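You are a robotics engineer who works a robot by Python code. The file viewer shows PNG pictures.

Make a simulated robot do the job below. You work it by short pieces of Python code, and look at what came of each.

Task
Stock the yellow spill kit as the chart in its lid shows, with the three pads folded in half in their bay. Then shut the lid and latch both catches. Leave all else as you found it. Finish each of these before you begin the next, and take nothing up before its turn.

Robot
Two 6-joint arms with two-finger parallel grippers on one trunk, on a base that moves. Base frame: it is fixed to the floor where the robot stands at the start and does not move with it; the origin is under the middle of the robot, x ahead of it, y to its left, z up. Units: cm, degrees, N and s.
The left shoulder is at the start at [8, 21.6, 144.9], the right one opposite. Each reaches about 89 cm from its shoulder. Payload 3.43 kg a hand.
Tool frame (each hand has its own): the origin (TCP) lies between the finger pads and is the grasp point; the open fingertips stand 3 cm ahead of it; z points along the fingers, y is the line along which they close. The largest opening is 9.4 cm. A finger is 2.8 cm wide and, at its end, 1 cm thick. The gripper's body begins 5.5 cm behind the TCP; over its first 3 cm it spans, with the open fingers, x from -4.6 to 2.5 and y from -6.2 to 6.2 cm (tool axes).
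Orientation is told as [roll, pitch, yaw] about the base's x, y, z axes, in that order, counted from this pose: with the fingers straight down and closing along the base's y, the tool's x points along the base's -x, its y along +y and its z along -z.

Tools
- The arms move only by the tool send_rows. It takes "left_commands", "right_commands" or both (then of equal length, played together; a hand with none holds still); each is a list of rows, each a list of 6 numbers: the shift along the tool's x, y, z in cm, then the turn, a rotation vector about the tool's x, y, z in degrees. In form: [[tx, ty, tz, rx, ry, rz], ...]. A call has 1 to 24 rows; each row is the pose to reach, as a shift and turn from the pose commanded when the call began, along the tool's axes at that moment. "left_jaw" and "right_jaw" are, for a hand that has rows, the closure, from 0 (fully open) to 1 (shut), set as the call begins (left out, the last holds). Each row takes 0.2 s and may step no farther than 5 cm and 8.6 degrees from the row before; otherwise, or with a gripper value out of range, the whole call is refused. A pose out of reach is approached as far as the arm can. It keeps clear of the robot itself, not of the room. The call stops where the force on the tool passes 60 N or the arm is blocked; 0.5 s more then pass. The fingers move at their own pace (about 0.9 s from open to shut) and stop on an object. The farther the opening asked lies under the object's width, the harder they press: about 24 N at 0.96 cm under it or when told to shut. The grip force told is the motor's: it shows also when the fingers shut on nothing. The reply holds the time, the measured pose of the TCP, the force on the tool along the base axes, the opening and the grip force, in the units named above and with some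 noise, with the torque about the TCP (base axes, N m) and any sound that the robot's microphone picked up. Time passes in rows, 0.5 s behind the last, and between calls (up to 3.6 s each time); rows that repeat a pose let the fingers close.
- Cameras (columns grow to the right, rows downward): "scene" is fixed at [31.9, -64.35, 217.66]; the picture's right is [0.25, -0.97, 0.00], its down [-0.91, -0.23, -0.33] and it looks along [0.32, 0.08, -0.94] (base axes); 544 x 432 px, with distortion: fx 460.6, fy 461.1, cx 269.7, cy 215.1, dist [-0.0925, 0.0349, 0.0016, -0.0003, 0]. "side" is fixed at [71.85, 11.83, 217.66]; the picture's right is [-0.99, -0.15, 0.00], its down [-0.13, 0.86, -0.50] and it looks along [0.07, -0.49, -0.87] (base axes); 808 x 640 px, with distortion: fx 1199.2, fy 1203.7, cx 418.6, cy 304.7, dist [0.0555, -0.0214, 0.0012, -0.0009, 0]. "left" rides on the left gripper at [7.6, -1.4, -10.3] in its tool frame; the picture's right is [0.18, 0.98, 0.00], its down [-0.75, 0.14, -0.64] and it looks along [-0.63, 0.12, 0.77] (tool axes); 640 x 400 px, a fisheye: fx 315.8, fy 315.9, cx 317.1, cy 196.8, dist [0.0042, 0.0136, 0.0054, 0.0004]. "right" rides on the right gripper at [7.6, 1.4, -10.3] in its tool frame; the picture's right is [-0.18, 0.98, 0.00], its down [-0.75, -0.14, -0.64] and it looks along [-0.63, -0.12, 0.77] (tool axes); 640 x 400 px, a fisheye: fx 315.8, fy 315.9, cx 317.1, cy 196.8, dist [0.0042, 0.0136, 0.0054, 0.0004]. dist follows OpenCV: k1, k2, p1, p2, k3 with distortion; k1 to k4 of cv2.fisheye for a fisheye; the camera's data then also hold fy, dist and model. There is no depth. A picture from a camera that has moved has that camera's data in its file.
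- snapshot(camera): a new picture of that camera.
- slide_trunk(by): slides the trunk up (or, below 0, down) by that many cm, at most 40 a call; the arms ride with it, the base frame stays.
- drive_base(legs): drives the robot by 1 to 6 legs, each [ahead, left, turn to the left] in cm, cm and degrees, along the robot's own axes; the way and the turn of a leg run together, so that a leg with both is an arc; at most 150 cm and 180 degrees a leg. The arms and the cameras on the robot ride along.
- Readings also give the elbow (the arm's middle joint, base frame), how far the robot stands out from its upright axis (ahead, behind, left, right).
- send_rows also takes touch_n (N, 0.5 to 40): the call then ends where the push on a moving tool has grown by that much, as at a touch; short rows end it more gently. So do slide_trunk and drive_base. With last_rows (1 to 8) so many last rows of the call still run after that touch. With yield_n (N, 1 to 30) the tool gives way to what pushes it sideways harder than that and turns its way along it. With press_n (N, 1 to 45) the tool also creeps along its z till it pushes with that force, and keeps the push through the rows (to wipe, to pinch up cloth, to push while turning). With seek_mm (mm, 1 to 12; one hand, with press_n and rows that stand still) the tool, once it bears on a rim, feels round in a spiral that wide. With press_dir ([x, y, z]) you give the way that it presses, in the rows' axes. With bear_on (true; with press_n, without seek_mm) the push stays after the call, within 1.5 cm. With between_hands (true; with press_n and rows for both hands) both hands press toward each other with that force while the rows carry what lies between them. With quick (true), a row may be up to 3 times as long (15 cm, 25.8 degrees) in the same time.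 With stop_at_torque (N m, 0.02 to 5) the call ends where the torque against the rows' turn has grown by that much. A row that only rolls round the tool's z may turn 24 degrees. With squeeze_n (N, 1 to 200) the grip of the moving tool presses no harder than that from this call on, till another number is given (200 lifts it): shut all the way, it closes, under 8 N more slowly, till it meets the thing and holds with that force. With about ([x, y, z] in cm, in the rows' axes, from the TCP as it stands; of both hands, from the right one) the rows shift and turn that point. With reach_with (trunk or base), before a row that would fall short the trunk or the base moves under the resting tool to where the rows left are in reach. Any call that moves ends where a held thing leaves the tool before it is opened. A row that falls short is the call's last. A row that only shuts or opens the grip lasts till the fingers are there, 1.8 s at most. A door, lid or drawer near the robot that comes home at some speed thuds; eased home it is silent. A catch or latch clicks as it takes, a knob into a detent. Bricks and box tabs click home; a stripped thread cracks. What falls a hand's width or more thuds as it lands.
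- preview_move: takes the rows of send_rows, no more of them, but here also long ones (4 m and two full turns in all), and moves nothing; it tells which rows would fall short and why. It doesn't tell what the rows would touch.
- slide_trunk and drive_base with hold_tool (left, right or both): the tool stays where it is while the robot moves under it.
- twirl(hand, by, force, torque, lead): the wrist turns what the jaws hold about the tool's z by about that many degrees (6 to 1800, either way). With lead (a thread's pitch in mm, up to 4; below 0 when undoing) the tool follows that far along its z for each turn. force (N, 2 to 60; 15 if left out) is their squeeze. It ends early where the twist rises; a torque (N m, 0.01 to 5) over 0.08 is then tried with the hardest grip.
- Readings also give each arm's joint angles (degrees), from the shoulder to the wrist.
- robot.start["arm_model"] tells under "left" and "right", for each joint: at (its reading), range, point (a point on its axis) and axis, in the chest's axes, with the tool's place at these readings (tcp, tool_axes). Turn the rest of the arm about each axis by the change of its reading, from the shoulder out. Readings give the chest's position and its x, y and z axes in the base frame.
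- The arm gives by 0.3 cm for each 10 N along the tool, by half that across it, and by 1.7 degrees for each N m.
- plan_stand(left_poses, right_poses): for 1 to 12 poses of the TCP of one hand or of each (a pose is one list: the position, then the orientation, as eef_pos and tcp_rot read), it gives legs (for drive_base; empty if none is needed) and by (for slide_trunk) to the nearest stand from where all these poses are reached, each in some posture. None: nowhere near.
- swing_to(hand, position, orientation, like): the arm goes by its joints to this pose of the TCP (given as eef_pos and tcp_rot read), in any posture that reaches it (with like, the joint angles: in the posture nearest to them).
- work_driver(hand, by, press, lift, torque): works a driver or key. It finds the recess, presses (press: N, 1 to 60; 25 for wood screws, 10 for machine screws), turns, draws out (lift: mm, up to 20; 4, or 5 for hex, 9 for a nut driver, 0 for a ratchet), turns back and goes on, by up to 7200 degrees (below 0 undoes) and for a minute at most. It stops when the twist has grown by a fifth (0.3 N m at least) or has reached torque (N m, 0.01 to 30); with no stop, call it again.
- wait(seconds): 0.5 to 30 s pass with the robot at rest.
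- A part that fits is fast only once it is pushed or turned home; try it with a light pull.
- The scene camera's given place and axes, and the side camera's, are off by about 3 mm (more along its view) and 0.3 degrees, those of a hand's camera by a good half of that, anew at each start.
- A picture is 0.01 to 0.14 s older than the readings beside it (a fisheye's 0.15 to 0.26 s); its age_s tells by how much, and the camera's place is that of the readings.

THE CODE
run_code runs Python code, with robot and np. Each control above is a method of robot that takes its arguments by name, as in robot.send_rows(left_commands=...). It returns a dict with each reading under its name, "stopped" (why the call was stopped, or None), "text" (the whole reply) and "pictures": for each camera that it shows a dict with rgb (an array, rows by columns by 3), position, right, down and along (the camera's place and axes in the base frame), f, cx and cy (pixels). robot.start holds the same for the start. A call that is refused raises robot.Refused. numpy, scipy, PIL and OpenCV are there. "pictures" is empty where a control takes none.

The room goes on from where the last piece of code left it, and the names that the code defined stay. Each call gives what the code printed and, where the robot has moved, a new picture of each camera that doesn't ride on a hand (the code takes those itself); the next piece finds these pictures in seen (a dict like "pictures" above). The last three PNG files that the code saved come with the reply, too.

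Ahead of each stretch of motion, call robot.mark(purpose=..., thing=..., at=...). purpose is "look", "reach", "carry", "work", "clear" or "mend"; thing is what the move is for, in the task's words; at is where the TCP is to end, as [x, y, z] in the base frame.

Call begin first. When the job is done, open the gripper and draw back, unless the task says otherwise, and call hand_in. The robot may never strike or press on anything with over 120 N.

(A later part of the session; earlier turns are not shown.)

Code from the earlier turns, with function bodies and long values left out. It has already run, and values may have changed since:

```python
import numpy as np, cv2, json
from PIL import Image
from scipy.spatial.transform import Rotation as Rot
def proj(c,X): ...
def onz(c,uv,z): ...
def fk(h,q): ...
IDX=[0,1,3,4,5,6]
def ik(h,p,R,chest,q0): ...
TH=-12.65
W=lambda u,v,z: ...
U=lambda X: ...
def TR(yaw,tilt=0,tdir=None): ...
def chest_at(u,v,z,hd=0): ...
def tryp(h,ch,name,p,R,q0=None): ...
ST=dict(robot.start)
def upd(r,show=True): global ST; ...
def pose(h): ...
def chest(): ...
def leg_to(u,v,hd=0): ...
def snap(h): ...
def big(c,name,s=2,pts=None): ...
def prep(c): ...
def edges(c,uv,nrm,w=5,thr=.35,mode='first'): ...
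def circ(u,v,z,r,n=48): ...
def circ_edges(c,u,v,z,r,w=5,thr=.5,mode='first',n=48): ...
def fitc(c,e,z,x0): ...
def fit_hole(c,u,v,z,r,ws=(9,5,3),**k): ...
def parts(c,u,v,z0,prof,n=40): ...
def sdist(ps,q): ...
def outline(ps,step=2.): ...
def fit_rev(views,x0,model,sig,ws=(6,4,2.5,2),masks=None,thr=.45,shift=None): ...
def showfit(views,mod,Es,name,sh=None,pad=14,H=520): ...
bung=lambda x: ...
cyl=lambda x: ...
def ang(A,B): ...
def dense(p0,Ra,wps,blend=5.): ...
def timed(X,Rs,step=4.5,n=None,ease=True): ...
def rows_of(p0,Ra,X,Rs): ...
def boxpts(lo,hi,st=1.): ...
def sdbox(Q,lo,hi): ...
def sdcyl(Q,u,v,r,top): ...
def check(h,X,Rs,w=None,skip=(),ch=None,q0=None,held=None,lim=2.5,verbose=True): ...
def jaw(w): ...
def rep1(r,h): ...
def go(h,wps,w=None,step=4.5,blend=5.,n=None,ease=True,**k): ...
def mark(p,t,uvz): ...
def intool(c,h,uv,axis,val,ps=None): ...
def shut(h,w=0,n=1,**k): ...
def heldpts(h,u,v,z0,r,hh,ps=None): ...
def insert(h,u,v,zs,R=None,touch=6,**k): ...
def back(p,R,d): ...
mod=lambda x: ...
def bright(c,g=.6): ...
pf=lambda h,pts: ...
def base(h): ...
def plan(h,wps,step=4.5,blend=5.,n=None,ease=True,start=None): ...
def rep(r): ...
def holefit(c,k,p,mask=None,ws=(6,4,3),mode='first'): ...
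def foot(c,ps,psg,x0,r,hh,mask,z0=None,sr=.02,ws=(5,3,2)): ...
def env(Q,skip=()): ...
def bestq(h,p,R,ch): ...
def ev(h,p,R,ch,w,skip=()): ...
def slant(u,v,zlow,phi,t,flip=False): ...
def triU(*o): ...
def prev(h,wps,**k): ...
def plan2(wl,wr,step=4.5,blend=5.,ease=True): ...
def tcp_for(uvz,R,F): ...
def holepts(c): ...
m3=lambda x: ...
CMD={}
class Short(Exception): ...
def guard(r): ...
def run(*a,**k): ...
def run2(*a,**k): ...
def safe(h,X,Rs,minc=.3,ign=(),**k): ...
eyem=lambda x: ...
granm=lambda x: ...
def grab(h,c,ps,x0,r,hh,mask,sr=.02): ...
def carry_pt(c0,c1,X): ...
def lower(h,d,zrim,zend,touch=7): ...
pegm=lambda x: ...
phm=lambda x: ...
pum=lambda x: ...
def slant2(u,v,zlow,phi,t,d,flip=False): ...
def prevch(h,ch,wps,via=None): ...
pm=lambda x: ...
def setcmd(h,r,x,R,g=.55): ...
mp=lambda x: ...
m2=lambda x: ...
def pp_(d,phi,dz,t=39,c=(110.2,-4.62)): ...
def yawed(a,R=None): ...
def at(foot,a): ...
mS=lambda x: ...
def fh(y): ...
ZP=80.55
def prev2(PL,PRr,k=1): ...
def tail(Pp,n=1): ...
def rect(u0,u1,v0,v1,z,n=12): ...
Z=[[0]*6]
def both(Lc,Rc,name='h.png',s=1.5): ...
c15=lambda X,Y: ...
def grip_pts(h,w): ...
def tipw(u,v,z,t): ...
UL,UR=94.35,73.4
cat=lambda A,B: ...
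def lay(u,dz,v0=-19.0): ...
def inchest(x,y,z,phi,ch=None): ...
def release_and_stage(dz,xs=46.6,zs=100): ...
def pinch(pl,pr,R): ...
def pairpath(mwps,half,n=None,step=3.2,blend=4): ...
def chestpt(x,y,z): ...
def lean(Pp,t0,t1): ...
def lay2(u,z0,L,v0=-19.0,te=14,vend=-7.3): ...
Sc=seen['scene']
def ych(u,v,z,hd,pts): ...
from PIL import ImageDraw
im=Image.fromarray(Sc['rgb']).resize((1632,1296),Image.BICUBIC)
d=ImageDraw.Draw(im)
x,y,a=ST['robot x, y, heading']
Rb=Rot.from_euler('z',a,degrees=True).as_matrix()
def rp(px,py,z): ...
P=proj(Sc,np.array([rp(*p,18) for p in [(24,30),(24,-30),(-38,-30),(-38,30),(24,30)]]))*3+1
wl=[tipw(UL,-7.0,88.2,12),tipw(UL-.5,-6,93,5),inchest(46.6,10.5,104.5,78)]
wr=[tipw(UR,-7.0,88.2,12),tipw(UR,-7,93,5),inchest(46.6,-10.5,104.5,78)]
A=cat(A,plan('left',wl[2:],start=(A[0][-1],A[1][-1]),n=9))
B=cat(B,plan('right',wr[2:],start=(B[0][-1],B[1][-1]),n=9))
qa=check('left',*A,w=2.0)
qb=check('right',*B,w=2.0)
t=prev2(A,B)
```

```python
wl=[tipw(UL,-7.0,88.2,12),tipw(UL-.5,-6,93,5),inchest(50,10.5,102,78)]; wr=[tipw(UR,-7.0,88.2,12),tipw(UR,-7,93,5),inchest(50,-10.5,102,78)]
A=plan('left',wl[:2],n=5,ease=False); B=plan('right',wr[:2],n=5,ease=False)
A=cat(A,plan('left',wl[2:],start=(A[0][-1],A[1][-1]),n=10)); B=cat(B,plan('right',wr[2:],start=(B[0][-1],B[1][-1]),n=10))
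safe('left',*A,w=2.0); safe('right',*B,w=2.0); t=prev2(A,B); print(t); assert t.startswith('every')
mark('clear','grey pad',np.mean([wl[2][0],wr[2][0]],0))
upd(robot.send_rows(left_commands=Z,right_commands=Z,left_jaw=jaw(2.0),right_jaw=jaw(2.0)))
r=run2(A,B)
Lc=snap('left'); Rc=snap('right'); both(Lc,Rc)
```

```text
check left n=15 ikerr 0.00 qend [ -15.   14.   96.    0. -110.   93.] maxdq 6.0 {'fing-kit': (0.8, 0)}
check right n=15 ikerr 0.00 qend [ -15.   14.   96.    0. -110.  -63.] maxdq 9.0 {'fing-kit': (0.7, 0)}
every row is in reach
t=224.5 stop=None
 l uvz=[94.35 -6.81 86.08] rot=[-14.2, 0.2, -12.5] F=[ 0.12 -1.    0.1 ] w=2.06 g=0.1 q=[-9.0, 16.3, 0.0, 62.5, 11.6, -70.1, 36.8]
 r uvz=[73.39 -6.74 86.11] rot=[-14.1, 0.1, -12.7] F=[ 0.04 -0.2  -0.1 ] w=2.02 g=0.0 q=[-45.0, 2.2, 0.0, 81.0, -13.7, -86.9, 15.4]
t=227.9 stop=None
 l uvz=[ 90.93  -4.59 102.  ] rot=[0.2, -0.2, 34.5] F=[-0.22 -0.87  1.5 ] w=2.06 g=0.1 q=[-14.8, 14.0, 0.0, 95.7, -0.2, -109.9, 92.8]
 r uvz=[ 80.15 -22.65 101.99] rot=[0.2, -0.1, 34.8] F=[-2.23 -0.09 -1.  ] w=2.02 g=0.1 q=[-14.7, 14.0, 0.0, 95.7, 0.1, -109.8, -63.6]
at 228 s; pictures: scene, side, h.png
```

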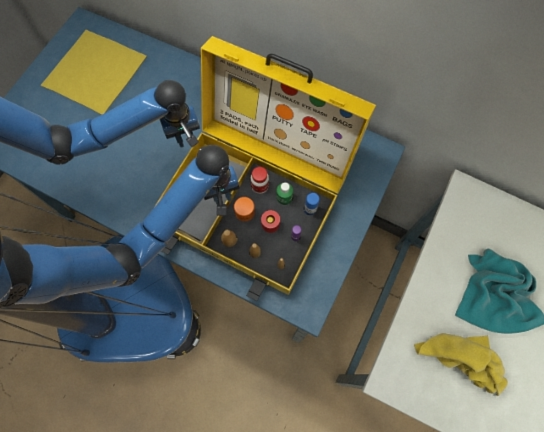

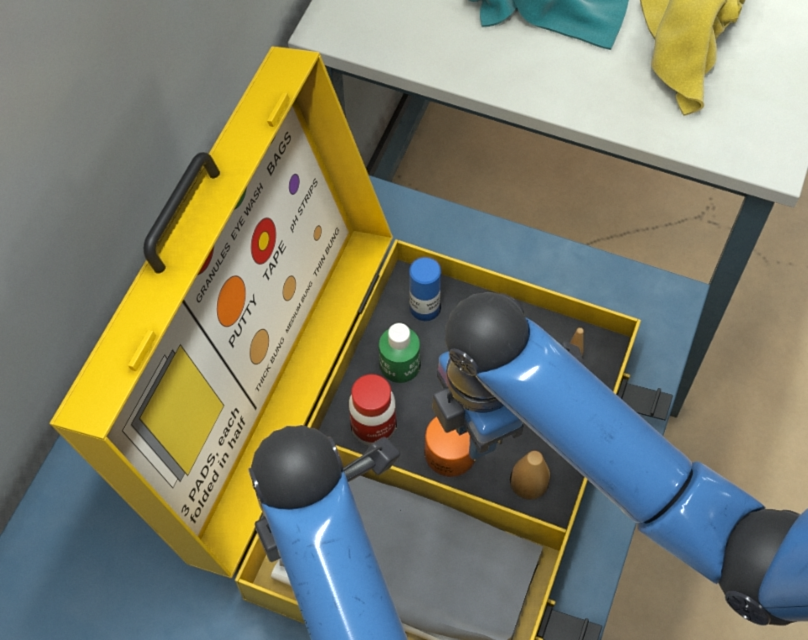

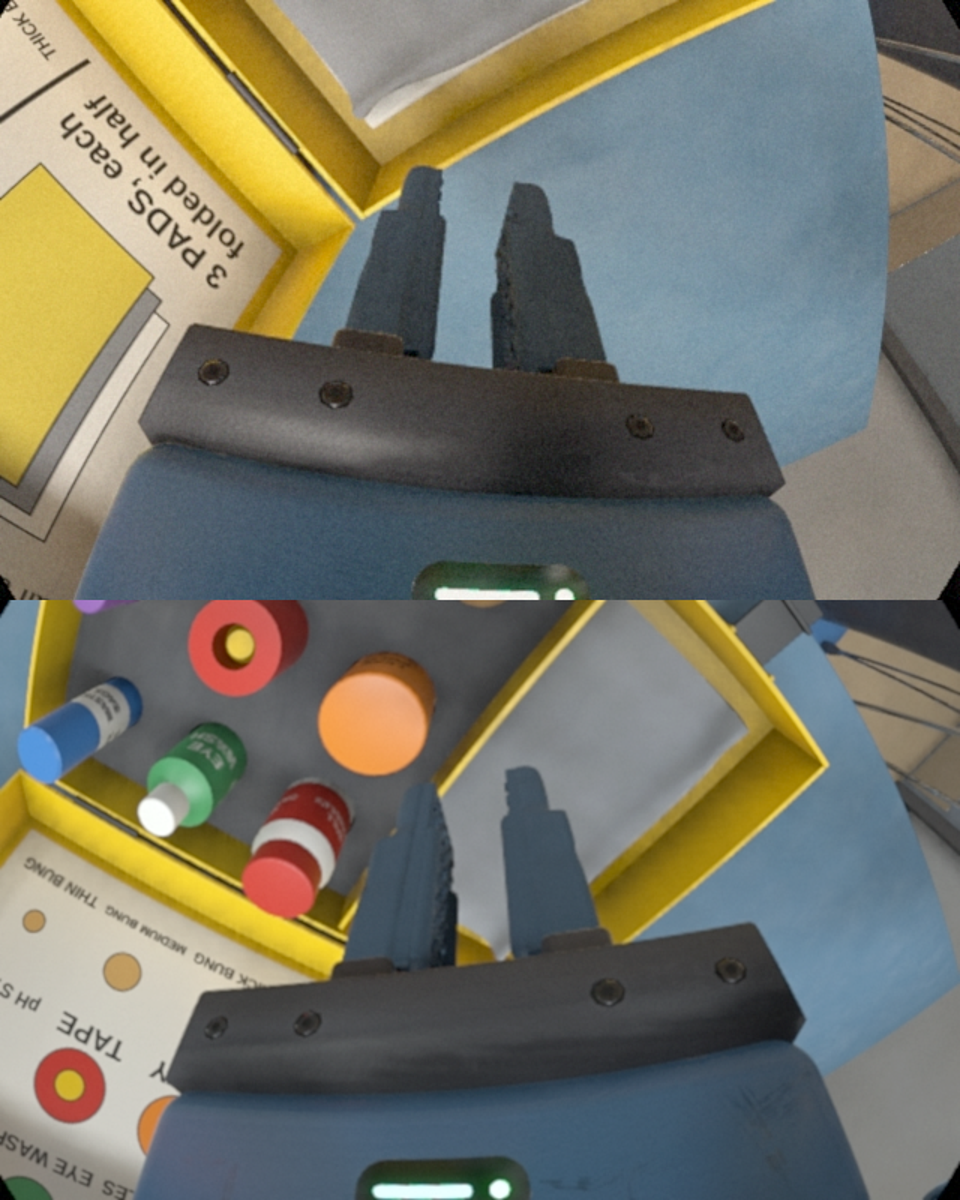

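```python
mark('reach','yellow pad',(107.8,48.6,91))
r=upd(robot.drive_base(legs=[leg_to(47.5,29,12)])); CMD.clear(); assert not r['stopped']
print(U(chest()[0]),ST['robot x, y, heading'])
Sc=r['pictures'].get('scene') if r.get('pictures') else None
Lc=snap('left'); Rc=snap('right'); both(Lc,Rc)
```

```text
t=230.5 stop=None
 l uvz=[ 94.12  49.41 102.03] rot=[0.2, -0.3, 77.3] F=[-0.28 -0.58  1.1 ] w=2.06 g=0.0 q=[-14.8, 14.0, 0.0, 95.7, -0.2, -109.9, 92.7]
 r uvz=[ 98.46  28.85 102.04] rot=[0.1, -0.1, 77.5] F=[-0.16  0.27 -0.6 ] w=2.02 g=0.1 q=[-14.7, 13.9, 0.0, 95.9, 0.1, -109.9, -63.4]
[ 47.39  28.65 149.55] [52.59, 17.7, -0.7]
at 230 s; pictures: scene, side, h.png
```

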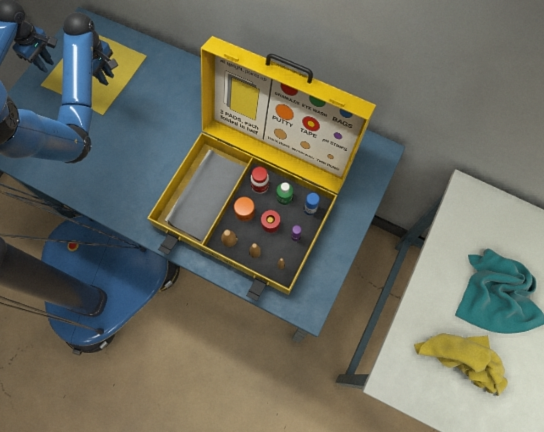

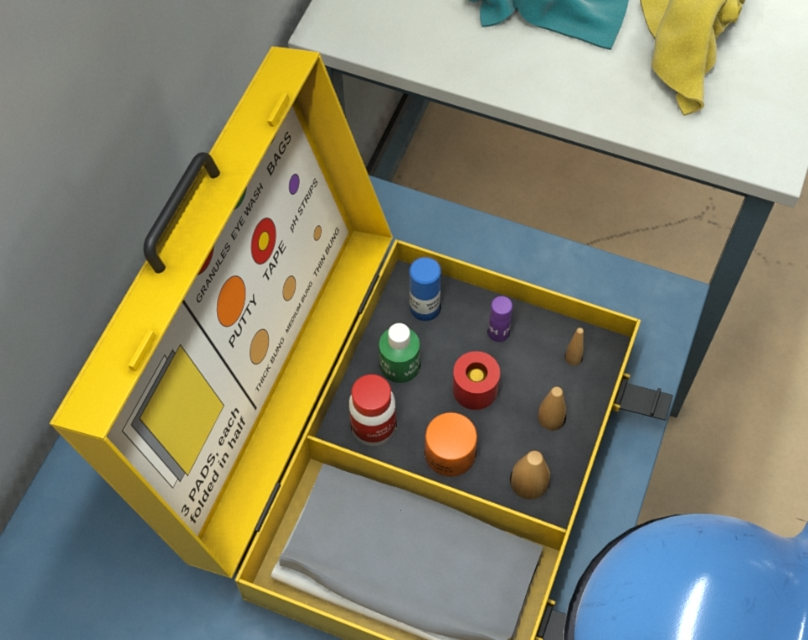

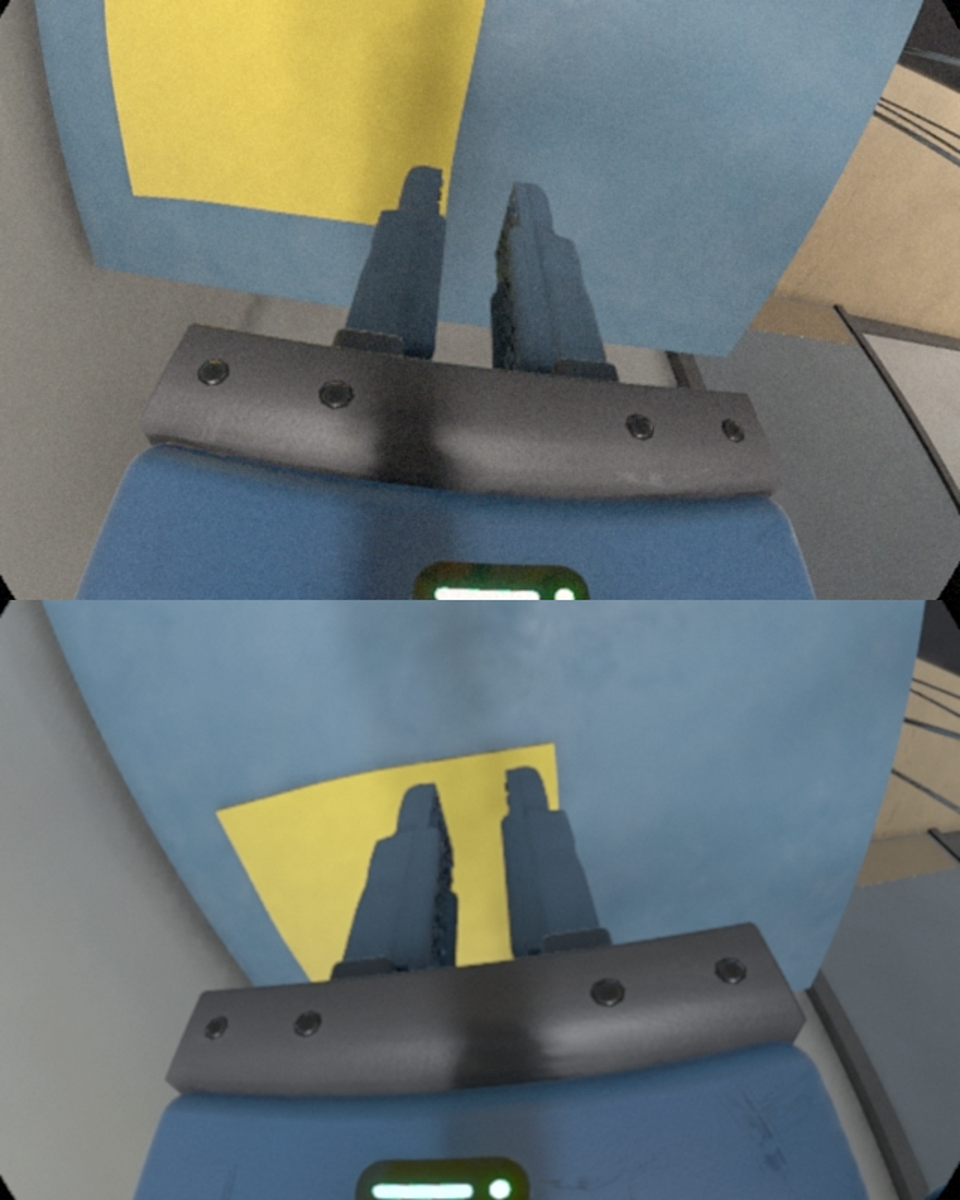

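```python
print(ZP)
for nm,C,px,z in [('L far-left',Lc,(133.5/1.5-.17,195/1.5-.17),ZP),('L near edge',Lc,(484/1.5,5/1.5),ZP),('L near edge2',Lc,(449/1.5,185/1.5),ZP),('L left edge',Lc,(372/1.5,225/1.5),ZP),('R far-right',Rc,(217/1.5-.17,(810-600)/1.5-.17),ZP-.2),('R near-right',Rc,(554/1.5-.17,(743.5-600)/1.5-.17),ZP-.2)]:
    print(nm,np.round(U(onz(C,px,z)),2))
D1=seen['side']; S1=seen['scene']
```

```text
80.55
L far-left [122.46  62.19  80.55]
L near edge [94.46 44.54 80.55]
L near edge2 [94.53 57.94 80.55]
L left edge [100.06  62.45  80.55]
R far-right [121.67  34.42  80.35]
R near-right [93.79 34.73 80.35]
at 230 s; pictures: none, as the robot has not moved
```

```python
pl=(108.27,58.95); pr=(107.93,37.95); Ry=TR(89.35)
PL,PR=plan2([((*pl,102.5),Ry)],[((*pr,102.5),Ry)],step=3.8)
safe('left',*PL); safe('right',*PR); t=prev2(PL,PR); print(t); assert t.startswith('every')
print(ych(47.39,28.65,136.5,11.95,[('left',(*pl,83.2),Ry),('right',(*pr,83.2),Ry)]))
r=run2(PL,PR,wl=3.8,wr=3.8)
r=upd(robot.slide_trunk(by=-13)); CMD.clear(); assert not r['stopped']
Lc=snap('left'); Rc=snap('right'); both(Lc,Rc)
```

```text
check left n=6 ikerr 0.00 qend [ -5.  40.  55.   0. -94.  82.] maxdq 9.0 {}
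check right n=6 ikerr 0.00 qend [-19.  36.  62.  -0. -98. -59.] maxdq 8.0 {}
every row is in reach
[('l', 0.0, [-4.0, 43.0, 38.0, -0.0, -81.0, 82.0]), ('r', 0.0, [-19.0, 37.0, 48.0, 0.0, -86.0, -59.0])]
t=232.2 stop=None
 l uvz=[108.27  59.15 102.44] rot=[0.0, 0.1, 76.8] F=[-0.81 -0.49  1.3 ] w=3.75 g=0.1 q=[-4.6, 40.0, 0.0, 54.5, 0.1, -94.5, 82.1]
 r uvz=[107.86  38.16 102.58] rot=[0.1, 0.0, 76.9] F=[-1.86 -0.83 -1.1 ] w=3.83 g=0.1 q=[-18.7, 35.8, 0.0, 62.2, 0.1, -98.1, -58.9]
t=234.3 stop=None
 l uvz=[108.24  59.1   89.51] rot=[0.0, 0.1, 76.8] F=[0.66 1.17 1.1 ] w=3.75 g=0.1 q=[-4.6, 39.8, 0.0, 54.9, 0.1, -94.7, 82.1]
 r uvz=[107.91  38.14  89.6 ] rot=[0.1, -0.1, 76.9] F=[ 0.36 -0.23 -0.5 ] w=3.83 g=0.0 q=[-18.7, 35.7, 0.0, 62.4, 0.1, -98.2, -59.0]
at 234 s; pictures: scene, side, h.png
```

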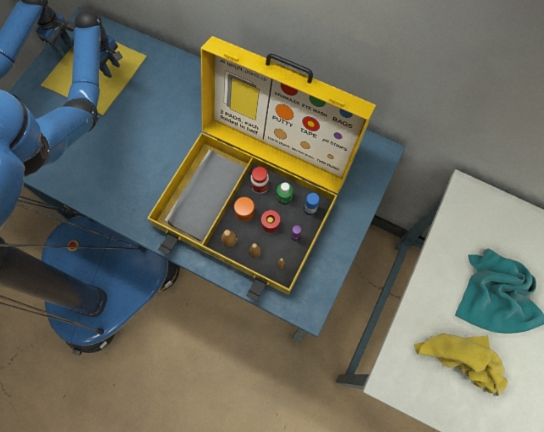

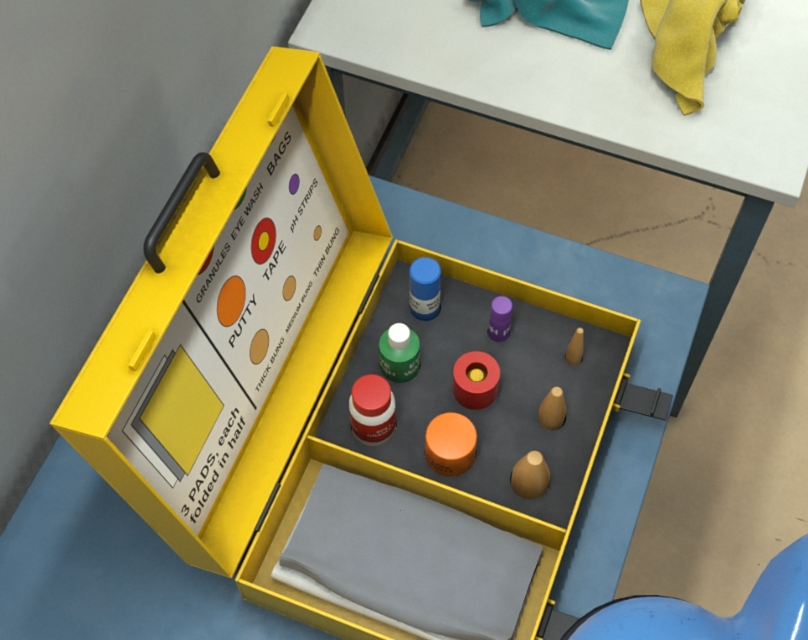

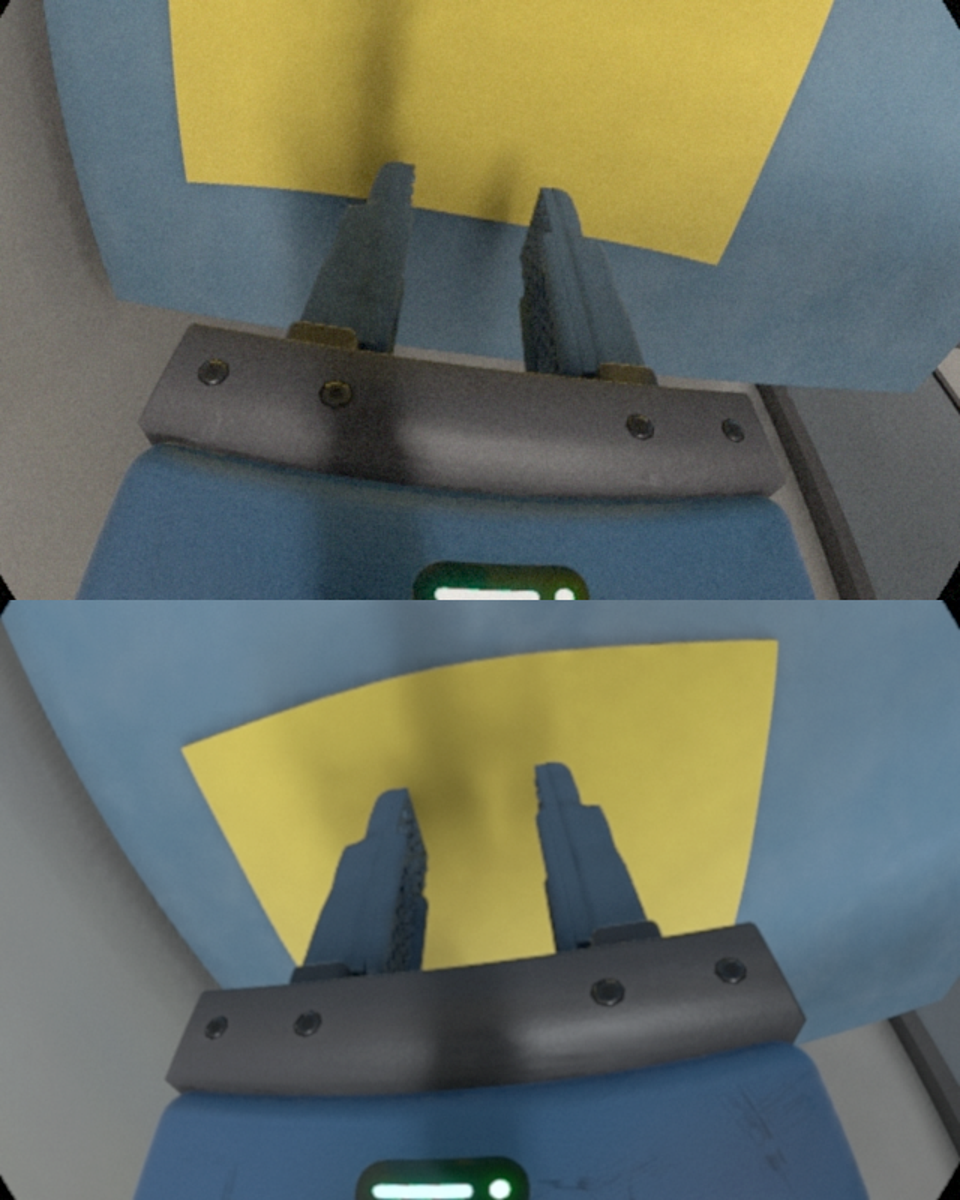

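```python
cs={}
for nm,C,px,z,o in [('Lf',Lc,(187/1.5-.17,182/1.5-.17),ZP,-.17),('Ln',Lc,(717.5/1.5-.17,264.5/1.5-.17),ZP,-.17),('Rf',Rc,(181.5/1.5-.17,(748-600)/1.5-.17),ZP-.2,.15),('Rn',Rc,(777.5/1.5-.17,(640.5-600)/1.5-.17),ZP-.2,.15)]:
    cs[nm]=U(onz(C,px,z))[:2]+[o,0]; print(nm,np.round(cs[nm],2))
ml=(cs['Lf']+cs['Ln'])/2; mr=(cs['Rf']+cs['Rn'])/2; e=(ml-mr)/np.linalg.norm(ml-mr); c=(ml+mr)/2
print(ml,mr,np.degrees(np.arctan2(e[1],e[0])),c+10.5*e,c-10.5*e)
```

```text
Lf [122.13  62.57]
Ln [93.99 62.85]
Rf [121.98  34.69]
Rn [93.87 34.86]
[108.06  62.71] [107.93  34.77] 89.72360474970417 [108.04  59.24] [107.94  38.24]
at 234 s; pictures: none, as the robot has not moved
```

```python
pl=tuple(c+10.5*e); pr=tuple(c-10.5*e); Ry=TR(89.7)
mark('reach','yellow pad',(c[0],c[1],83.4))
pinch(pl,pr,Ry)
Lc=snap('left'); Rc=snap('right'); both(Lc,Rc)
```

```text
check left n=2 ikerr 0.00 qend [ -4.  41.  42.  -0. -83.  82.] maxdq 7.0 {'fing-table': (0.5, 1)}
check right n=2 ikerr 0.00 qend [-19.  37.  50.   0. -87. -59.] maxdq 7.0 {'fing-table': (0.4, 1)}
t=236.9 stop=None
 l uvz=[108.02  59.24  83.36] rot=[-0.2, 0.0, 76.8] F=[-0.53  0.09  6.6 ] w=3.75 g=0.1 q=[-4.4, 42.0, 0.0, 39.6, 0.1, -81.5, 81.9]
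 r uvz=[107.94  38.24  83.28] rot=[-0.3, 0.3, 76.9] F=[-2.27 -2.66  7.7 ] w=3.83 g=0.1 q=[-18.9, 37.3, 0.0, 48.1, -0.4, -85.3, -58.7]
t=240.2 stop=None
 l uvz=[108.06  59.26  83.36] rot=[-0.2, 0.1, 76.8] F=[-0.81  0.43  6.  ] w=0.43 g=24.0 q=[-4.4, 42.2, 0.0, 39.2, 0.1, -81.3, 81.8]
 r uvz=[107.97  38.31  83.26] rot=[-0.4, 0.2, 76.9] F=[-1.32 -2.35  9.3 ] w=0.43 g=23.4 q=[-18.9, 37.5, 0.0, 47.8, -0.4, -85.1, -58.6]
at 240 s; pictures: scene, side, h.png
```

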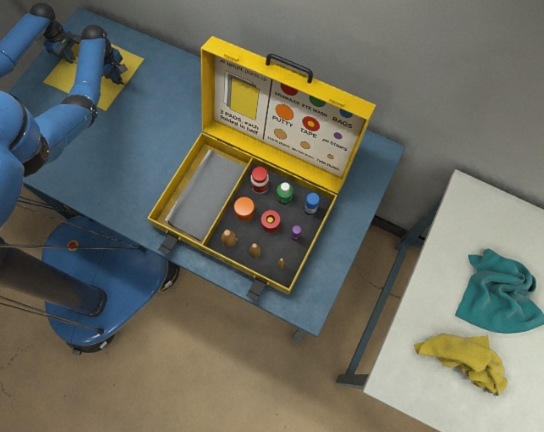

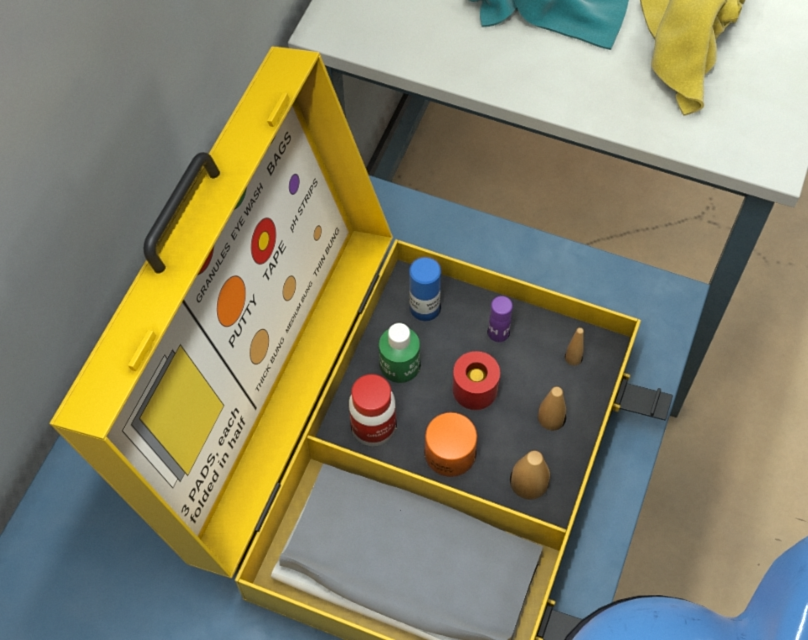

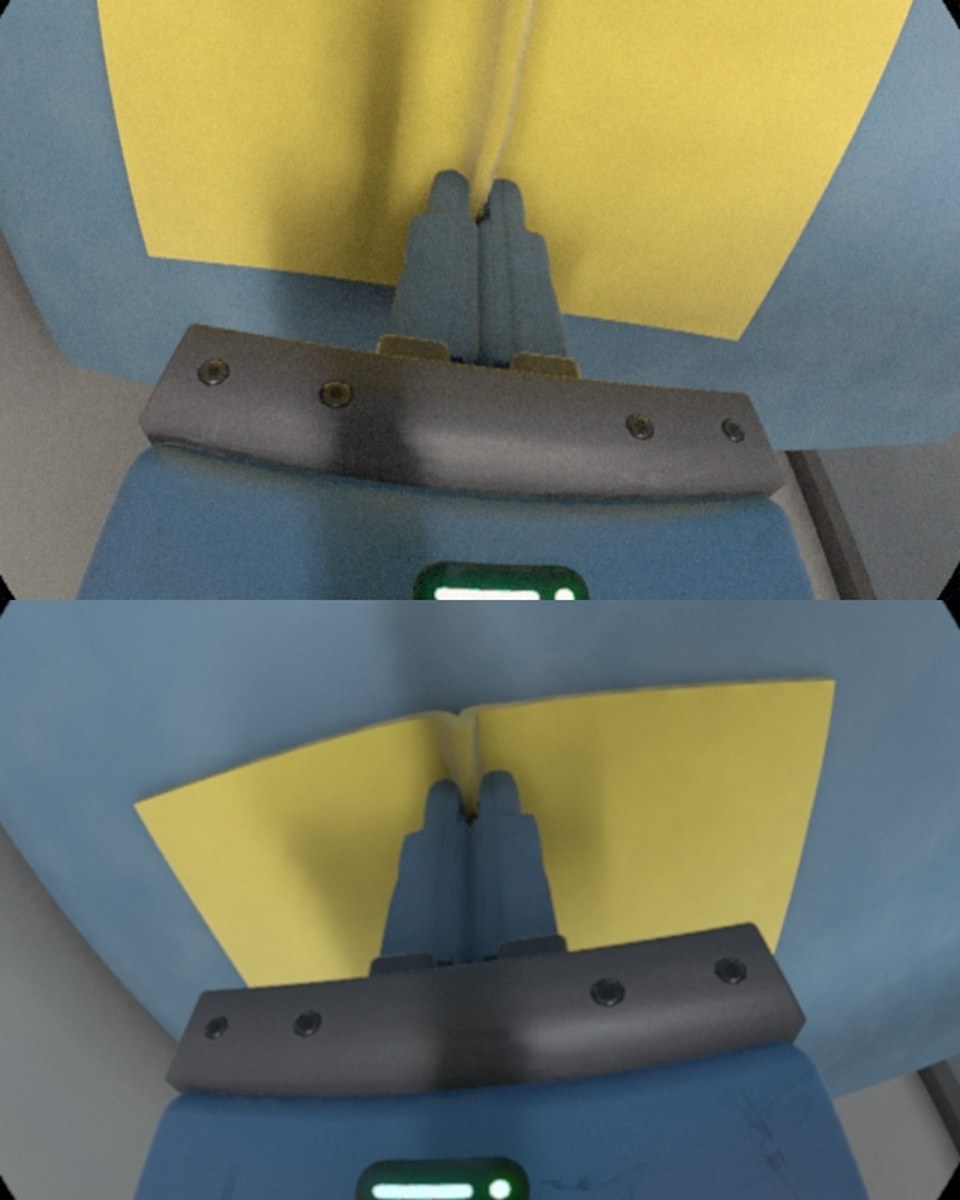

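```python
a=Image.fromarray(bright(Lc,.9)).crop((260,0,400,160)).resize((700,800),Image.BICUBIC)
b=Image.fromarray(bright(Rc,.9)).crop((245,30,385,190)).resize((700,800),Image.BICUBIC)
im=Image.new('RGB',(1400,800)); im.paste(a,(0,0)); im.paste(b,(700,0)); im.save('a.png')
for nm,C,px,z,o in [('Lf',Lc,(148/1.5-.17,255.5/1.5-.17),ZP,-.17),('Ln',Lc,(738.5/1.5-.17,341/1.5-.17),ZP,-.17),('Rf',Rc,(134.5/1.5-.17,(804-600)/1.5-.17),ZP-.2,.15),('Rn',Rc,(835/1.5-.17,(680-600)/1.5-.17),ZP-.2,.15)]:
    print(nm,np.round(U(onz(C,px,z))[:2]+[o,0],2))
```

```text
Lf [120.51  62.69]
Ln [95.49 62.96]
Rf [120.44  34.84]
Rn [95.72 34.9 ]
at 240 s; pictures: a.png
```

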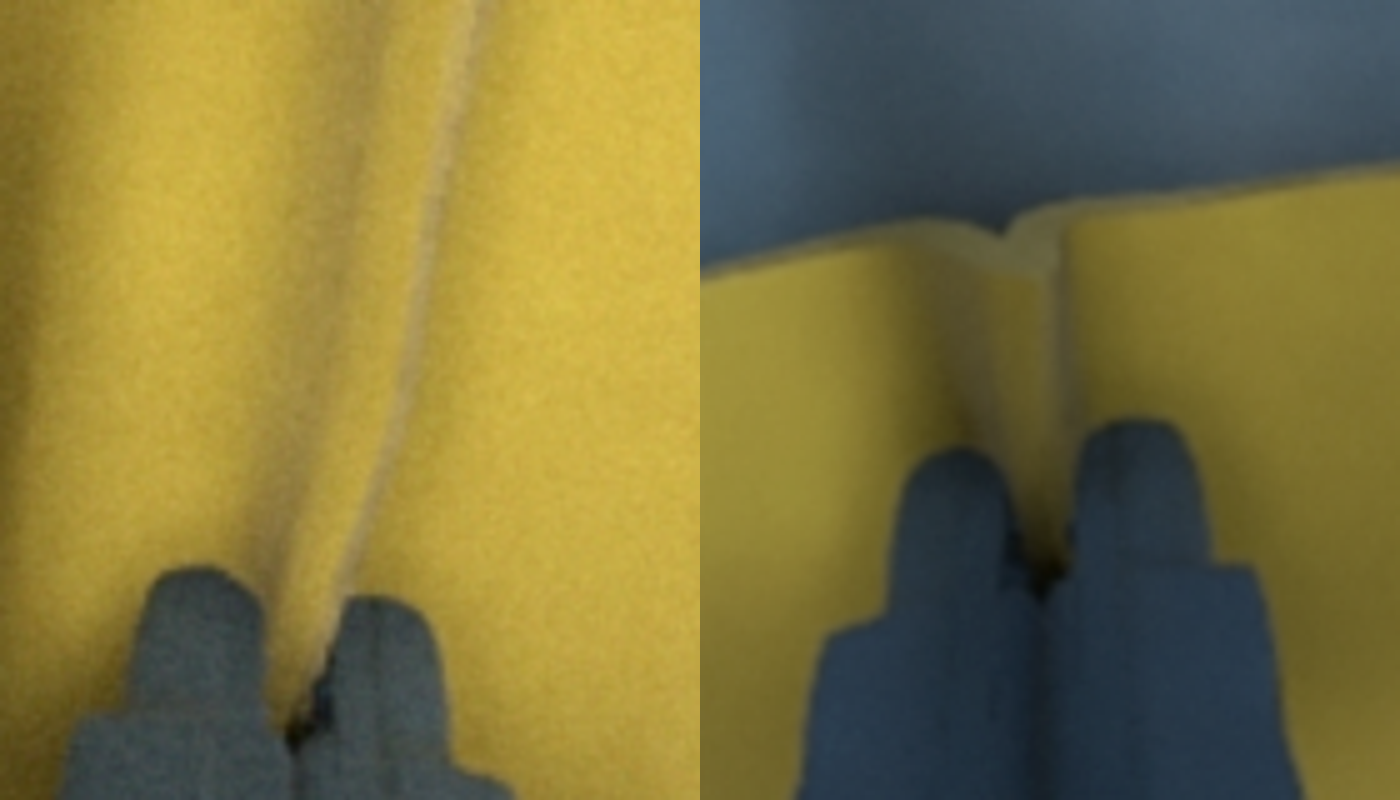

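```python
mark('carry','yellow pad',(90.9,42.7,104.3))
r=upd(robot.slide_trunk(by=149.55-chest()[0][2])); CMD.clear(); assert not r['stopped']
print(U(chest()[0]))
pl_,_=base('left'); pr_,_=base('right'); m=U((pl_+pr_)/2); half=np.linalg.norm(pl_-pr_)/2; print(m,half)
cR=chest()[1]; hd=np.degrees(np.arctan2(cR[1,0],cR[0,0]))-TH; print(hd)
PL,PR=pairpath([((m[0]-1,m[1]-.3,101.5),88),(chestpt(45.5,4.7,104.3),hd+31)],half,step=2.8)
PL=lean(PL,0,-6); PR=lean(PR,0,-6)
check('left',*PL); check('right',*PR); print(prev2(PL,PR))
Lc=snap('left'); Rc=snap('right'); both(Lc,Rc)
```

```text
t=242.5 stop=None
 l uvz=[108.08  59.28  95.94] rot=[0.0, 0.2, 76.8] F=[ 0.95 -1.02  0.  ] w=0.43 g=24.0 q=[-4.4, 42.2, 0.0, 38.7, 0.2, -80.9, 81.8]
 r uvz=[107.92  38.24  95.72] rot=[-0.1, 0.3, 76.9] F=[0.16 0.65 2.1 ] w=0.43 g=24.3 q=[-18.9, 37.3, 0.0, 47.2, -0.3, -84.6, -58.6]
[ 47.39  28.97 149.54]
[108.    48.76  95.83] 10.518389848260997
11.96814422608552
check left n=10 ikerr 0.00 qend [ -16.   19.   92.   -5. -107.   45.] maxdq 8.0 {}
check right n=10 ikerr 0.00 qend [ -37.   -1.  119.   -1. -112.    5.] maxdq 11.0 {}
every row is in reach
at 243 s; pictures: scene, side, h.png
```

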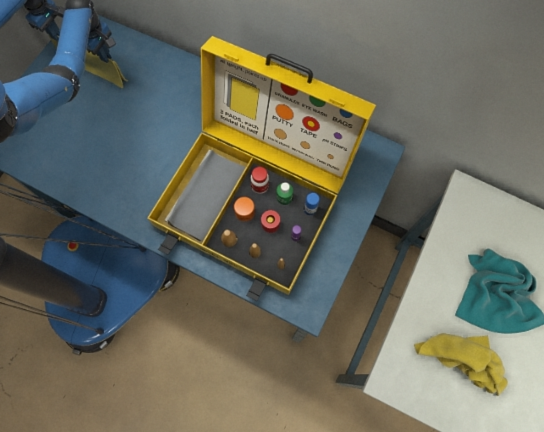

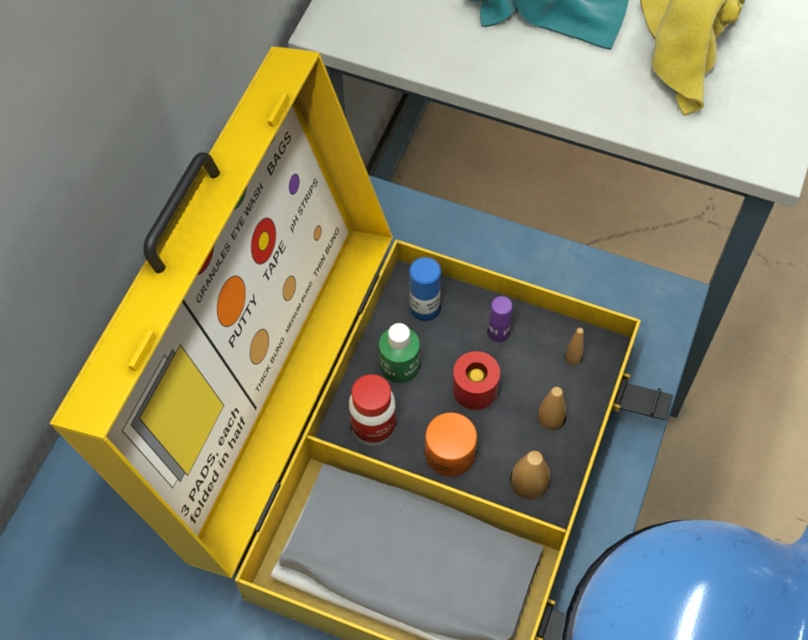

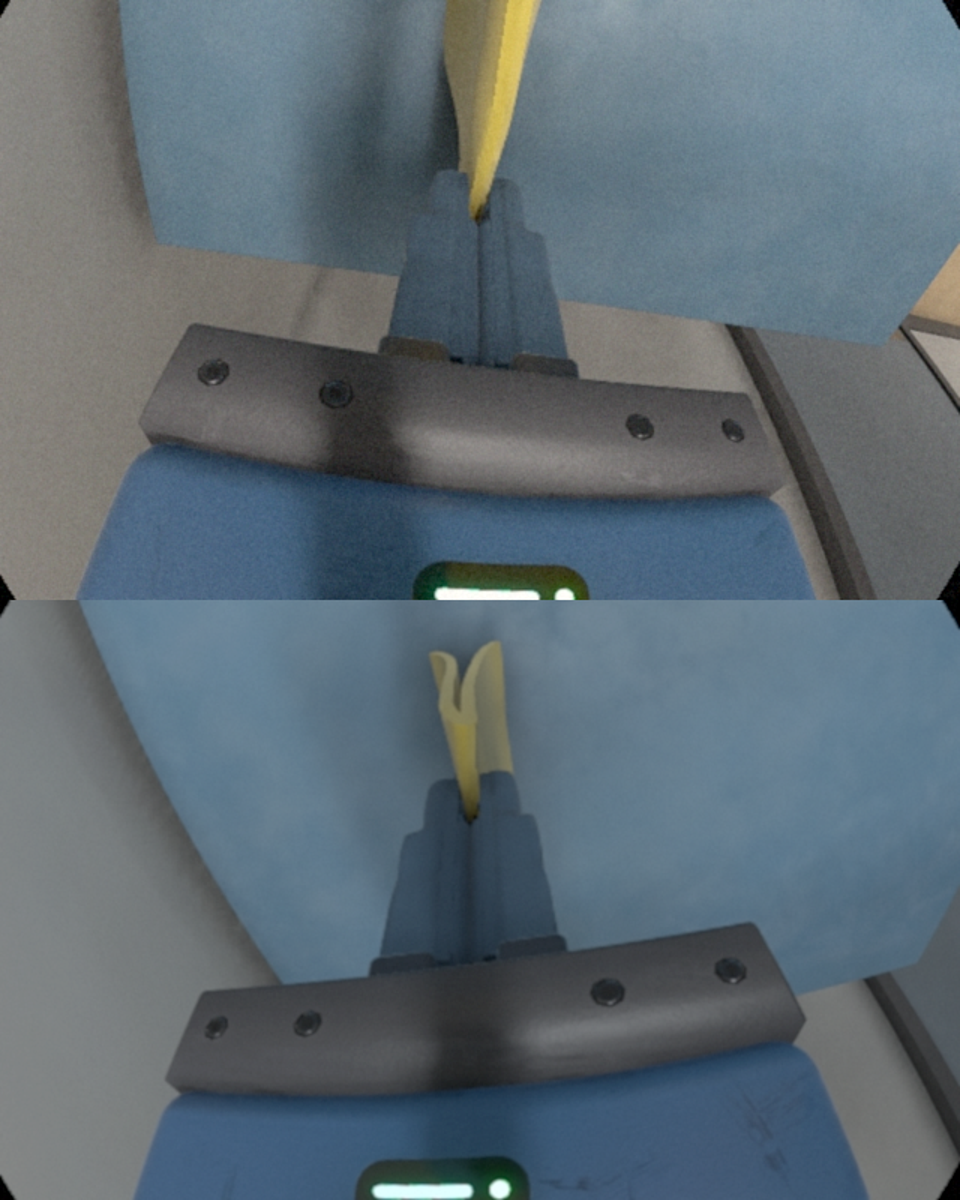

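```python
PL,PR=pairpath([((m[0]-1,m[1]-.3,101.5),88),(chestpt(45.5,4.7,104.3),hd+31)],half,n=12)
PL=lean(PL,0,-6); PR=lean(PR,0,-6)
safe('left',*PL); safe('right',*PR); assert prev2(PL,PR).startswith('every')
r=run2(PL,PR)
assert min(ST['left_grip_width'],ST['right_grip_width'])>.35
mark('carry','yellow pad',(82.7,-7.5,104.2))
r=upd(robot.drive_base(legs=[leg_to(41.2,11,-31)])); CMD.clear()
Lc=snap('left'); Rc=snap('right'); both(Lc,Rc)
```

```text
check left n=12 ikerr 0.00 qend [ -16.   19.   92.   -5. -107.   45.] maxdq 7.0 {}
check right n=12 ikerr 0.00 qend [ -37.   -1.  119.   -1. -112.    5.] maxdq 9.0 {}
t=246.0 stop=None
 l uvz=[ 98.24  49.89 104.32] rot=[0.2, -6.5, 30.6] F=[-1.   -0.12 -0.2 ] w=0.42 g=24.0 q=[-16.2, 18.8, 0.0, 92.8, -5.2, -107.3, 45.8]
 r uvz=[ 82.88  35.57 104.35] rot=[0.0, -6.2, 30.5] F=[-1.52 -0.55 -1.  ] w=0.42 g=23.9 q=[-36.6, -1.3, 0.0, 119.0, -0.7, -111.5, 5.2]
t=249.2 stop=None
 l uvz=[ 92.84  -7.94 104.32] rot=[0.3, -6.1, -12.5] F=[0.  0.  0.3] w=0.42 g=24.0 q=[-16.1, 19.1, 0.0, 92.5, -4.8, -107.5, 45.5]
 r uvz=[ 71.85  -8.01 104.36] rot=[0.0, -6.2, -12.6] F=[ 0.25 -0.66 -1.3 ] w=0.42 g=24.3 q=[-36.6, -1.1, 0.0, 118.9, -0.7, -111.6, 5.5]
at 250 s; pictures: scene, side, h.png
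```

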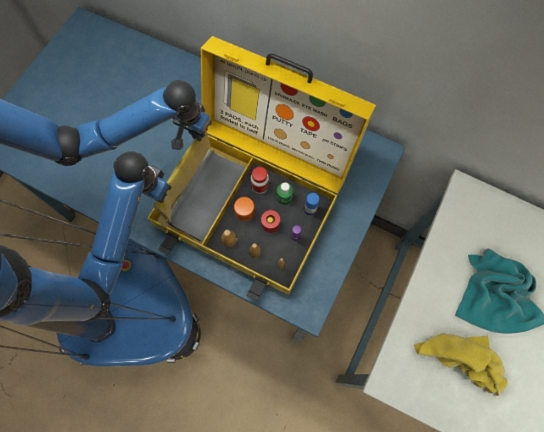

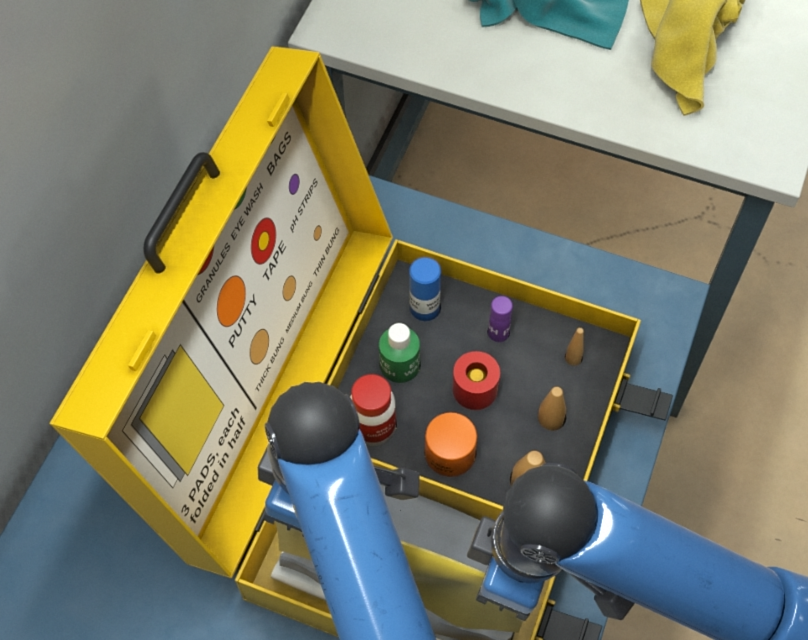

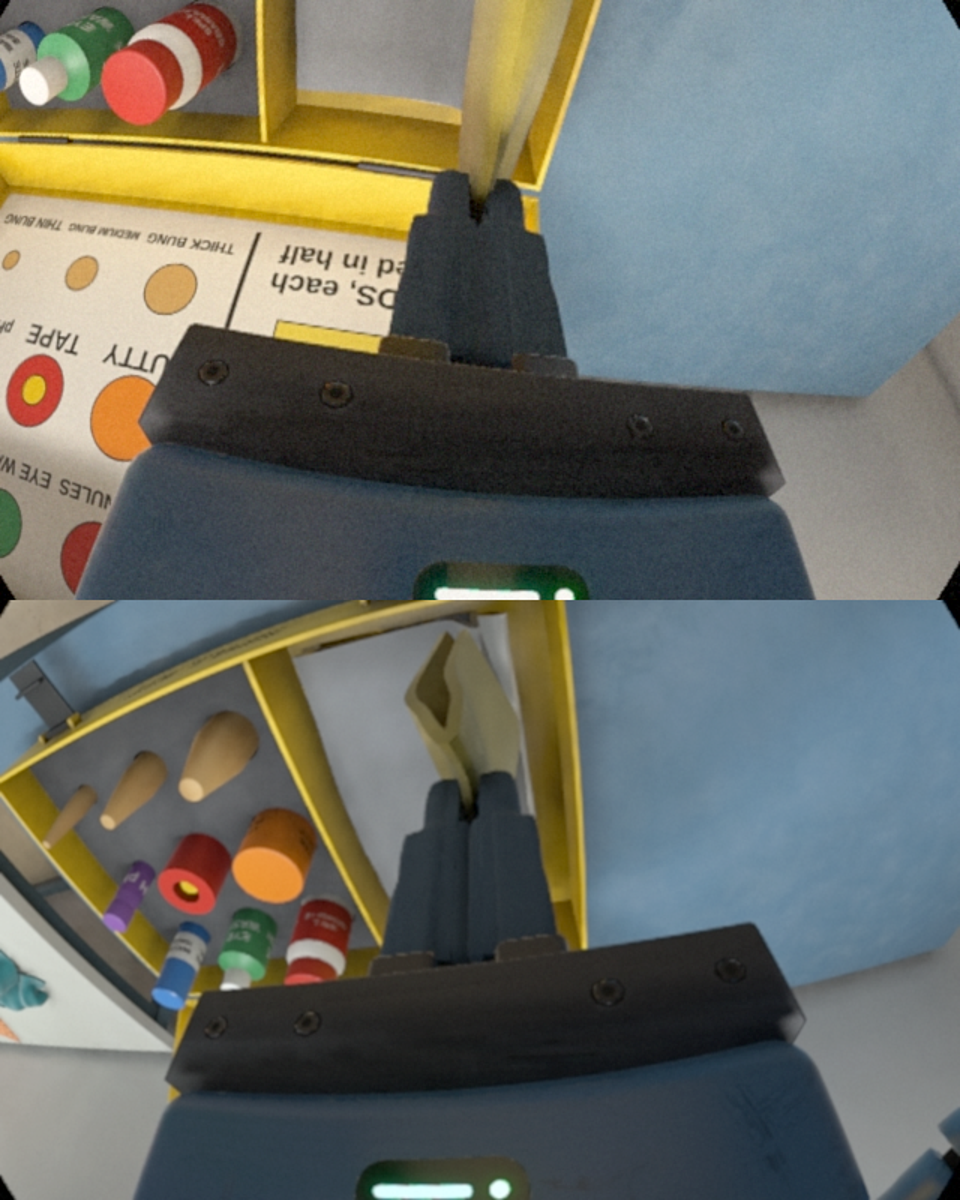

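```python
PL,PR=plan2([tipw(UL,-16.0,99.9,0),tipw(UL,-18.3,95.9,0)],[tipw(UR,-16.0,99.9,0),tipw(UR,-18.3,95.9,0)],step=2.2)
safe('left',*PL); safe('right',*PR); t=prev2(PL,PR); assert t.startswith('every'),t
mark('carry','yellow pad',(83.9,-18.3,98.9))
r=run2(tail(PL),tail(PR))
L0=snap('left'); R0_=snap('right'); both(L0,R0_,'a.png',1.0)
A=plan('left',lay2(UL,82.3,12.5,v0=-18.4,te=14,vend=-7.3),n=13); B=plan('right',lay2(UR,82.3,12.5,v0=-18.4,te=14,vend=-7.3),n=13)
check('left',*A,w=2.0); check('right',*B,w=2.0); t=prev2(A,B); print(t)
```

```text
check left n=8 ikerr 0.00 qend [-21.  37.  54.   0. -91.  51.] maxdq 7.0 {}
check right n=8 ikerr 0.00 qend [ -20.    3.  104.   -0. -107.  -11.] maxdq 3.0 {}
t=252.9 stop=None
 l uvz=[ 94.41 -18.24  98.87] rot=[0.0, -0.1, -12.7] F=[-1.75  0.94  0.2 ] w=0.42 g=23.8 q=[-20.6, 36.6, 0.0, 54.2, -0.1, -90.7, 51.2]
 r uvz=[ 73.48 -18.27  98.88] rot=[0.0, 0.1, -12.7] F=[-0.14  0.17  0.2 ] w=0.42 g=24.2 q=[-19.9, 3.1, 0.0, 104.1, 0.0, -107.2, -10.8]
check left n=13 ikerr 0.00 qend [ -7.  17.  63.  12. -71.  35.] maxdq 3.0 {'fing-kit': (0.3, 12)}
check right n=13 ikerr 0.00 qend [-46.   4.  80. -14. -88.  16.] maxdq 3.0 {'fing-kit': (0.3, 12)}
every row is in reach
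at 254 s; pictures: scene, side, a.png
```

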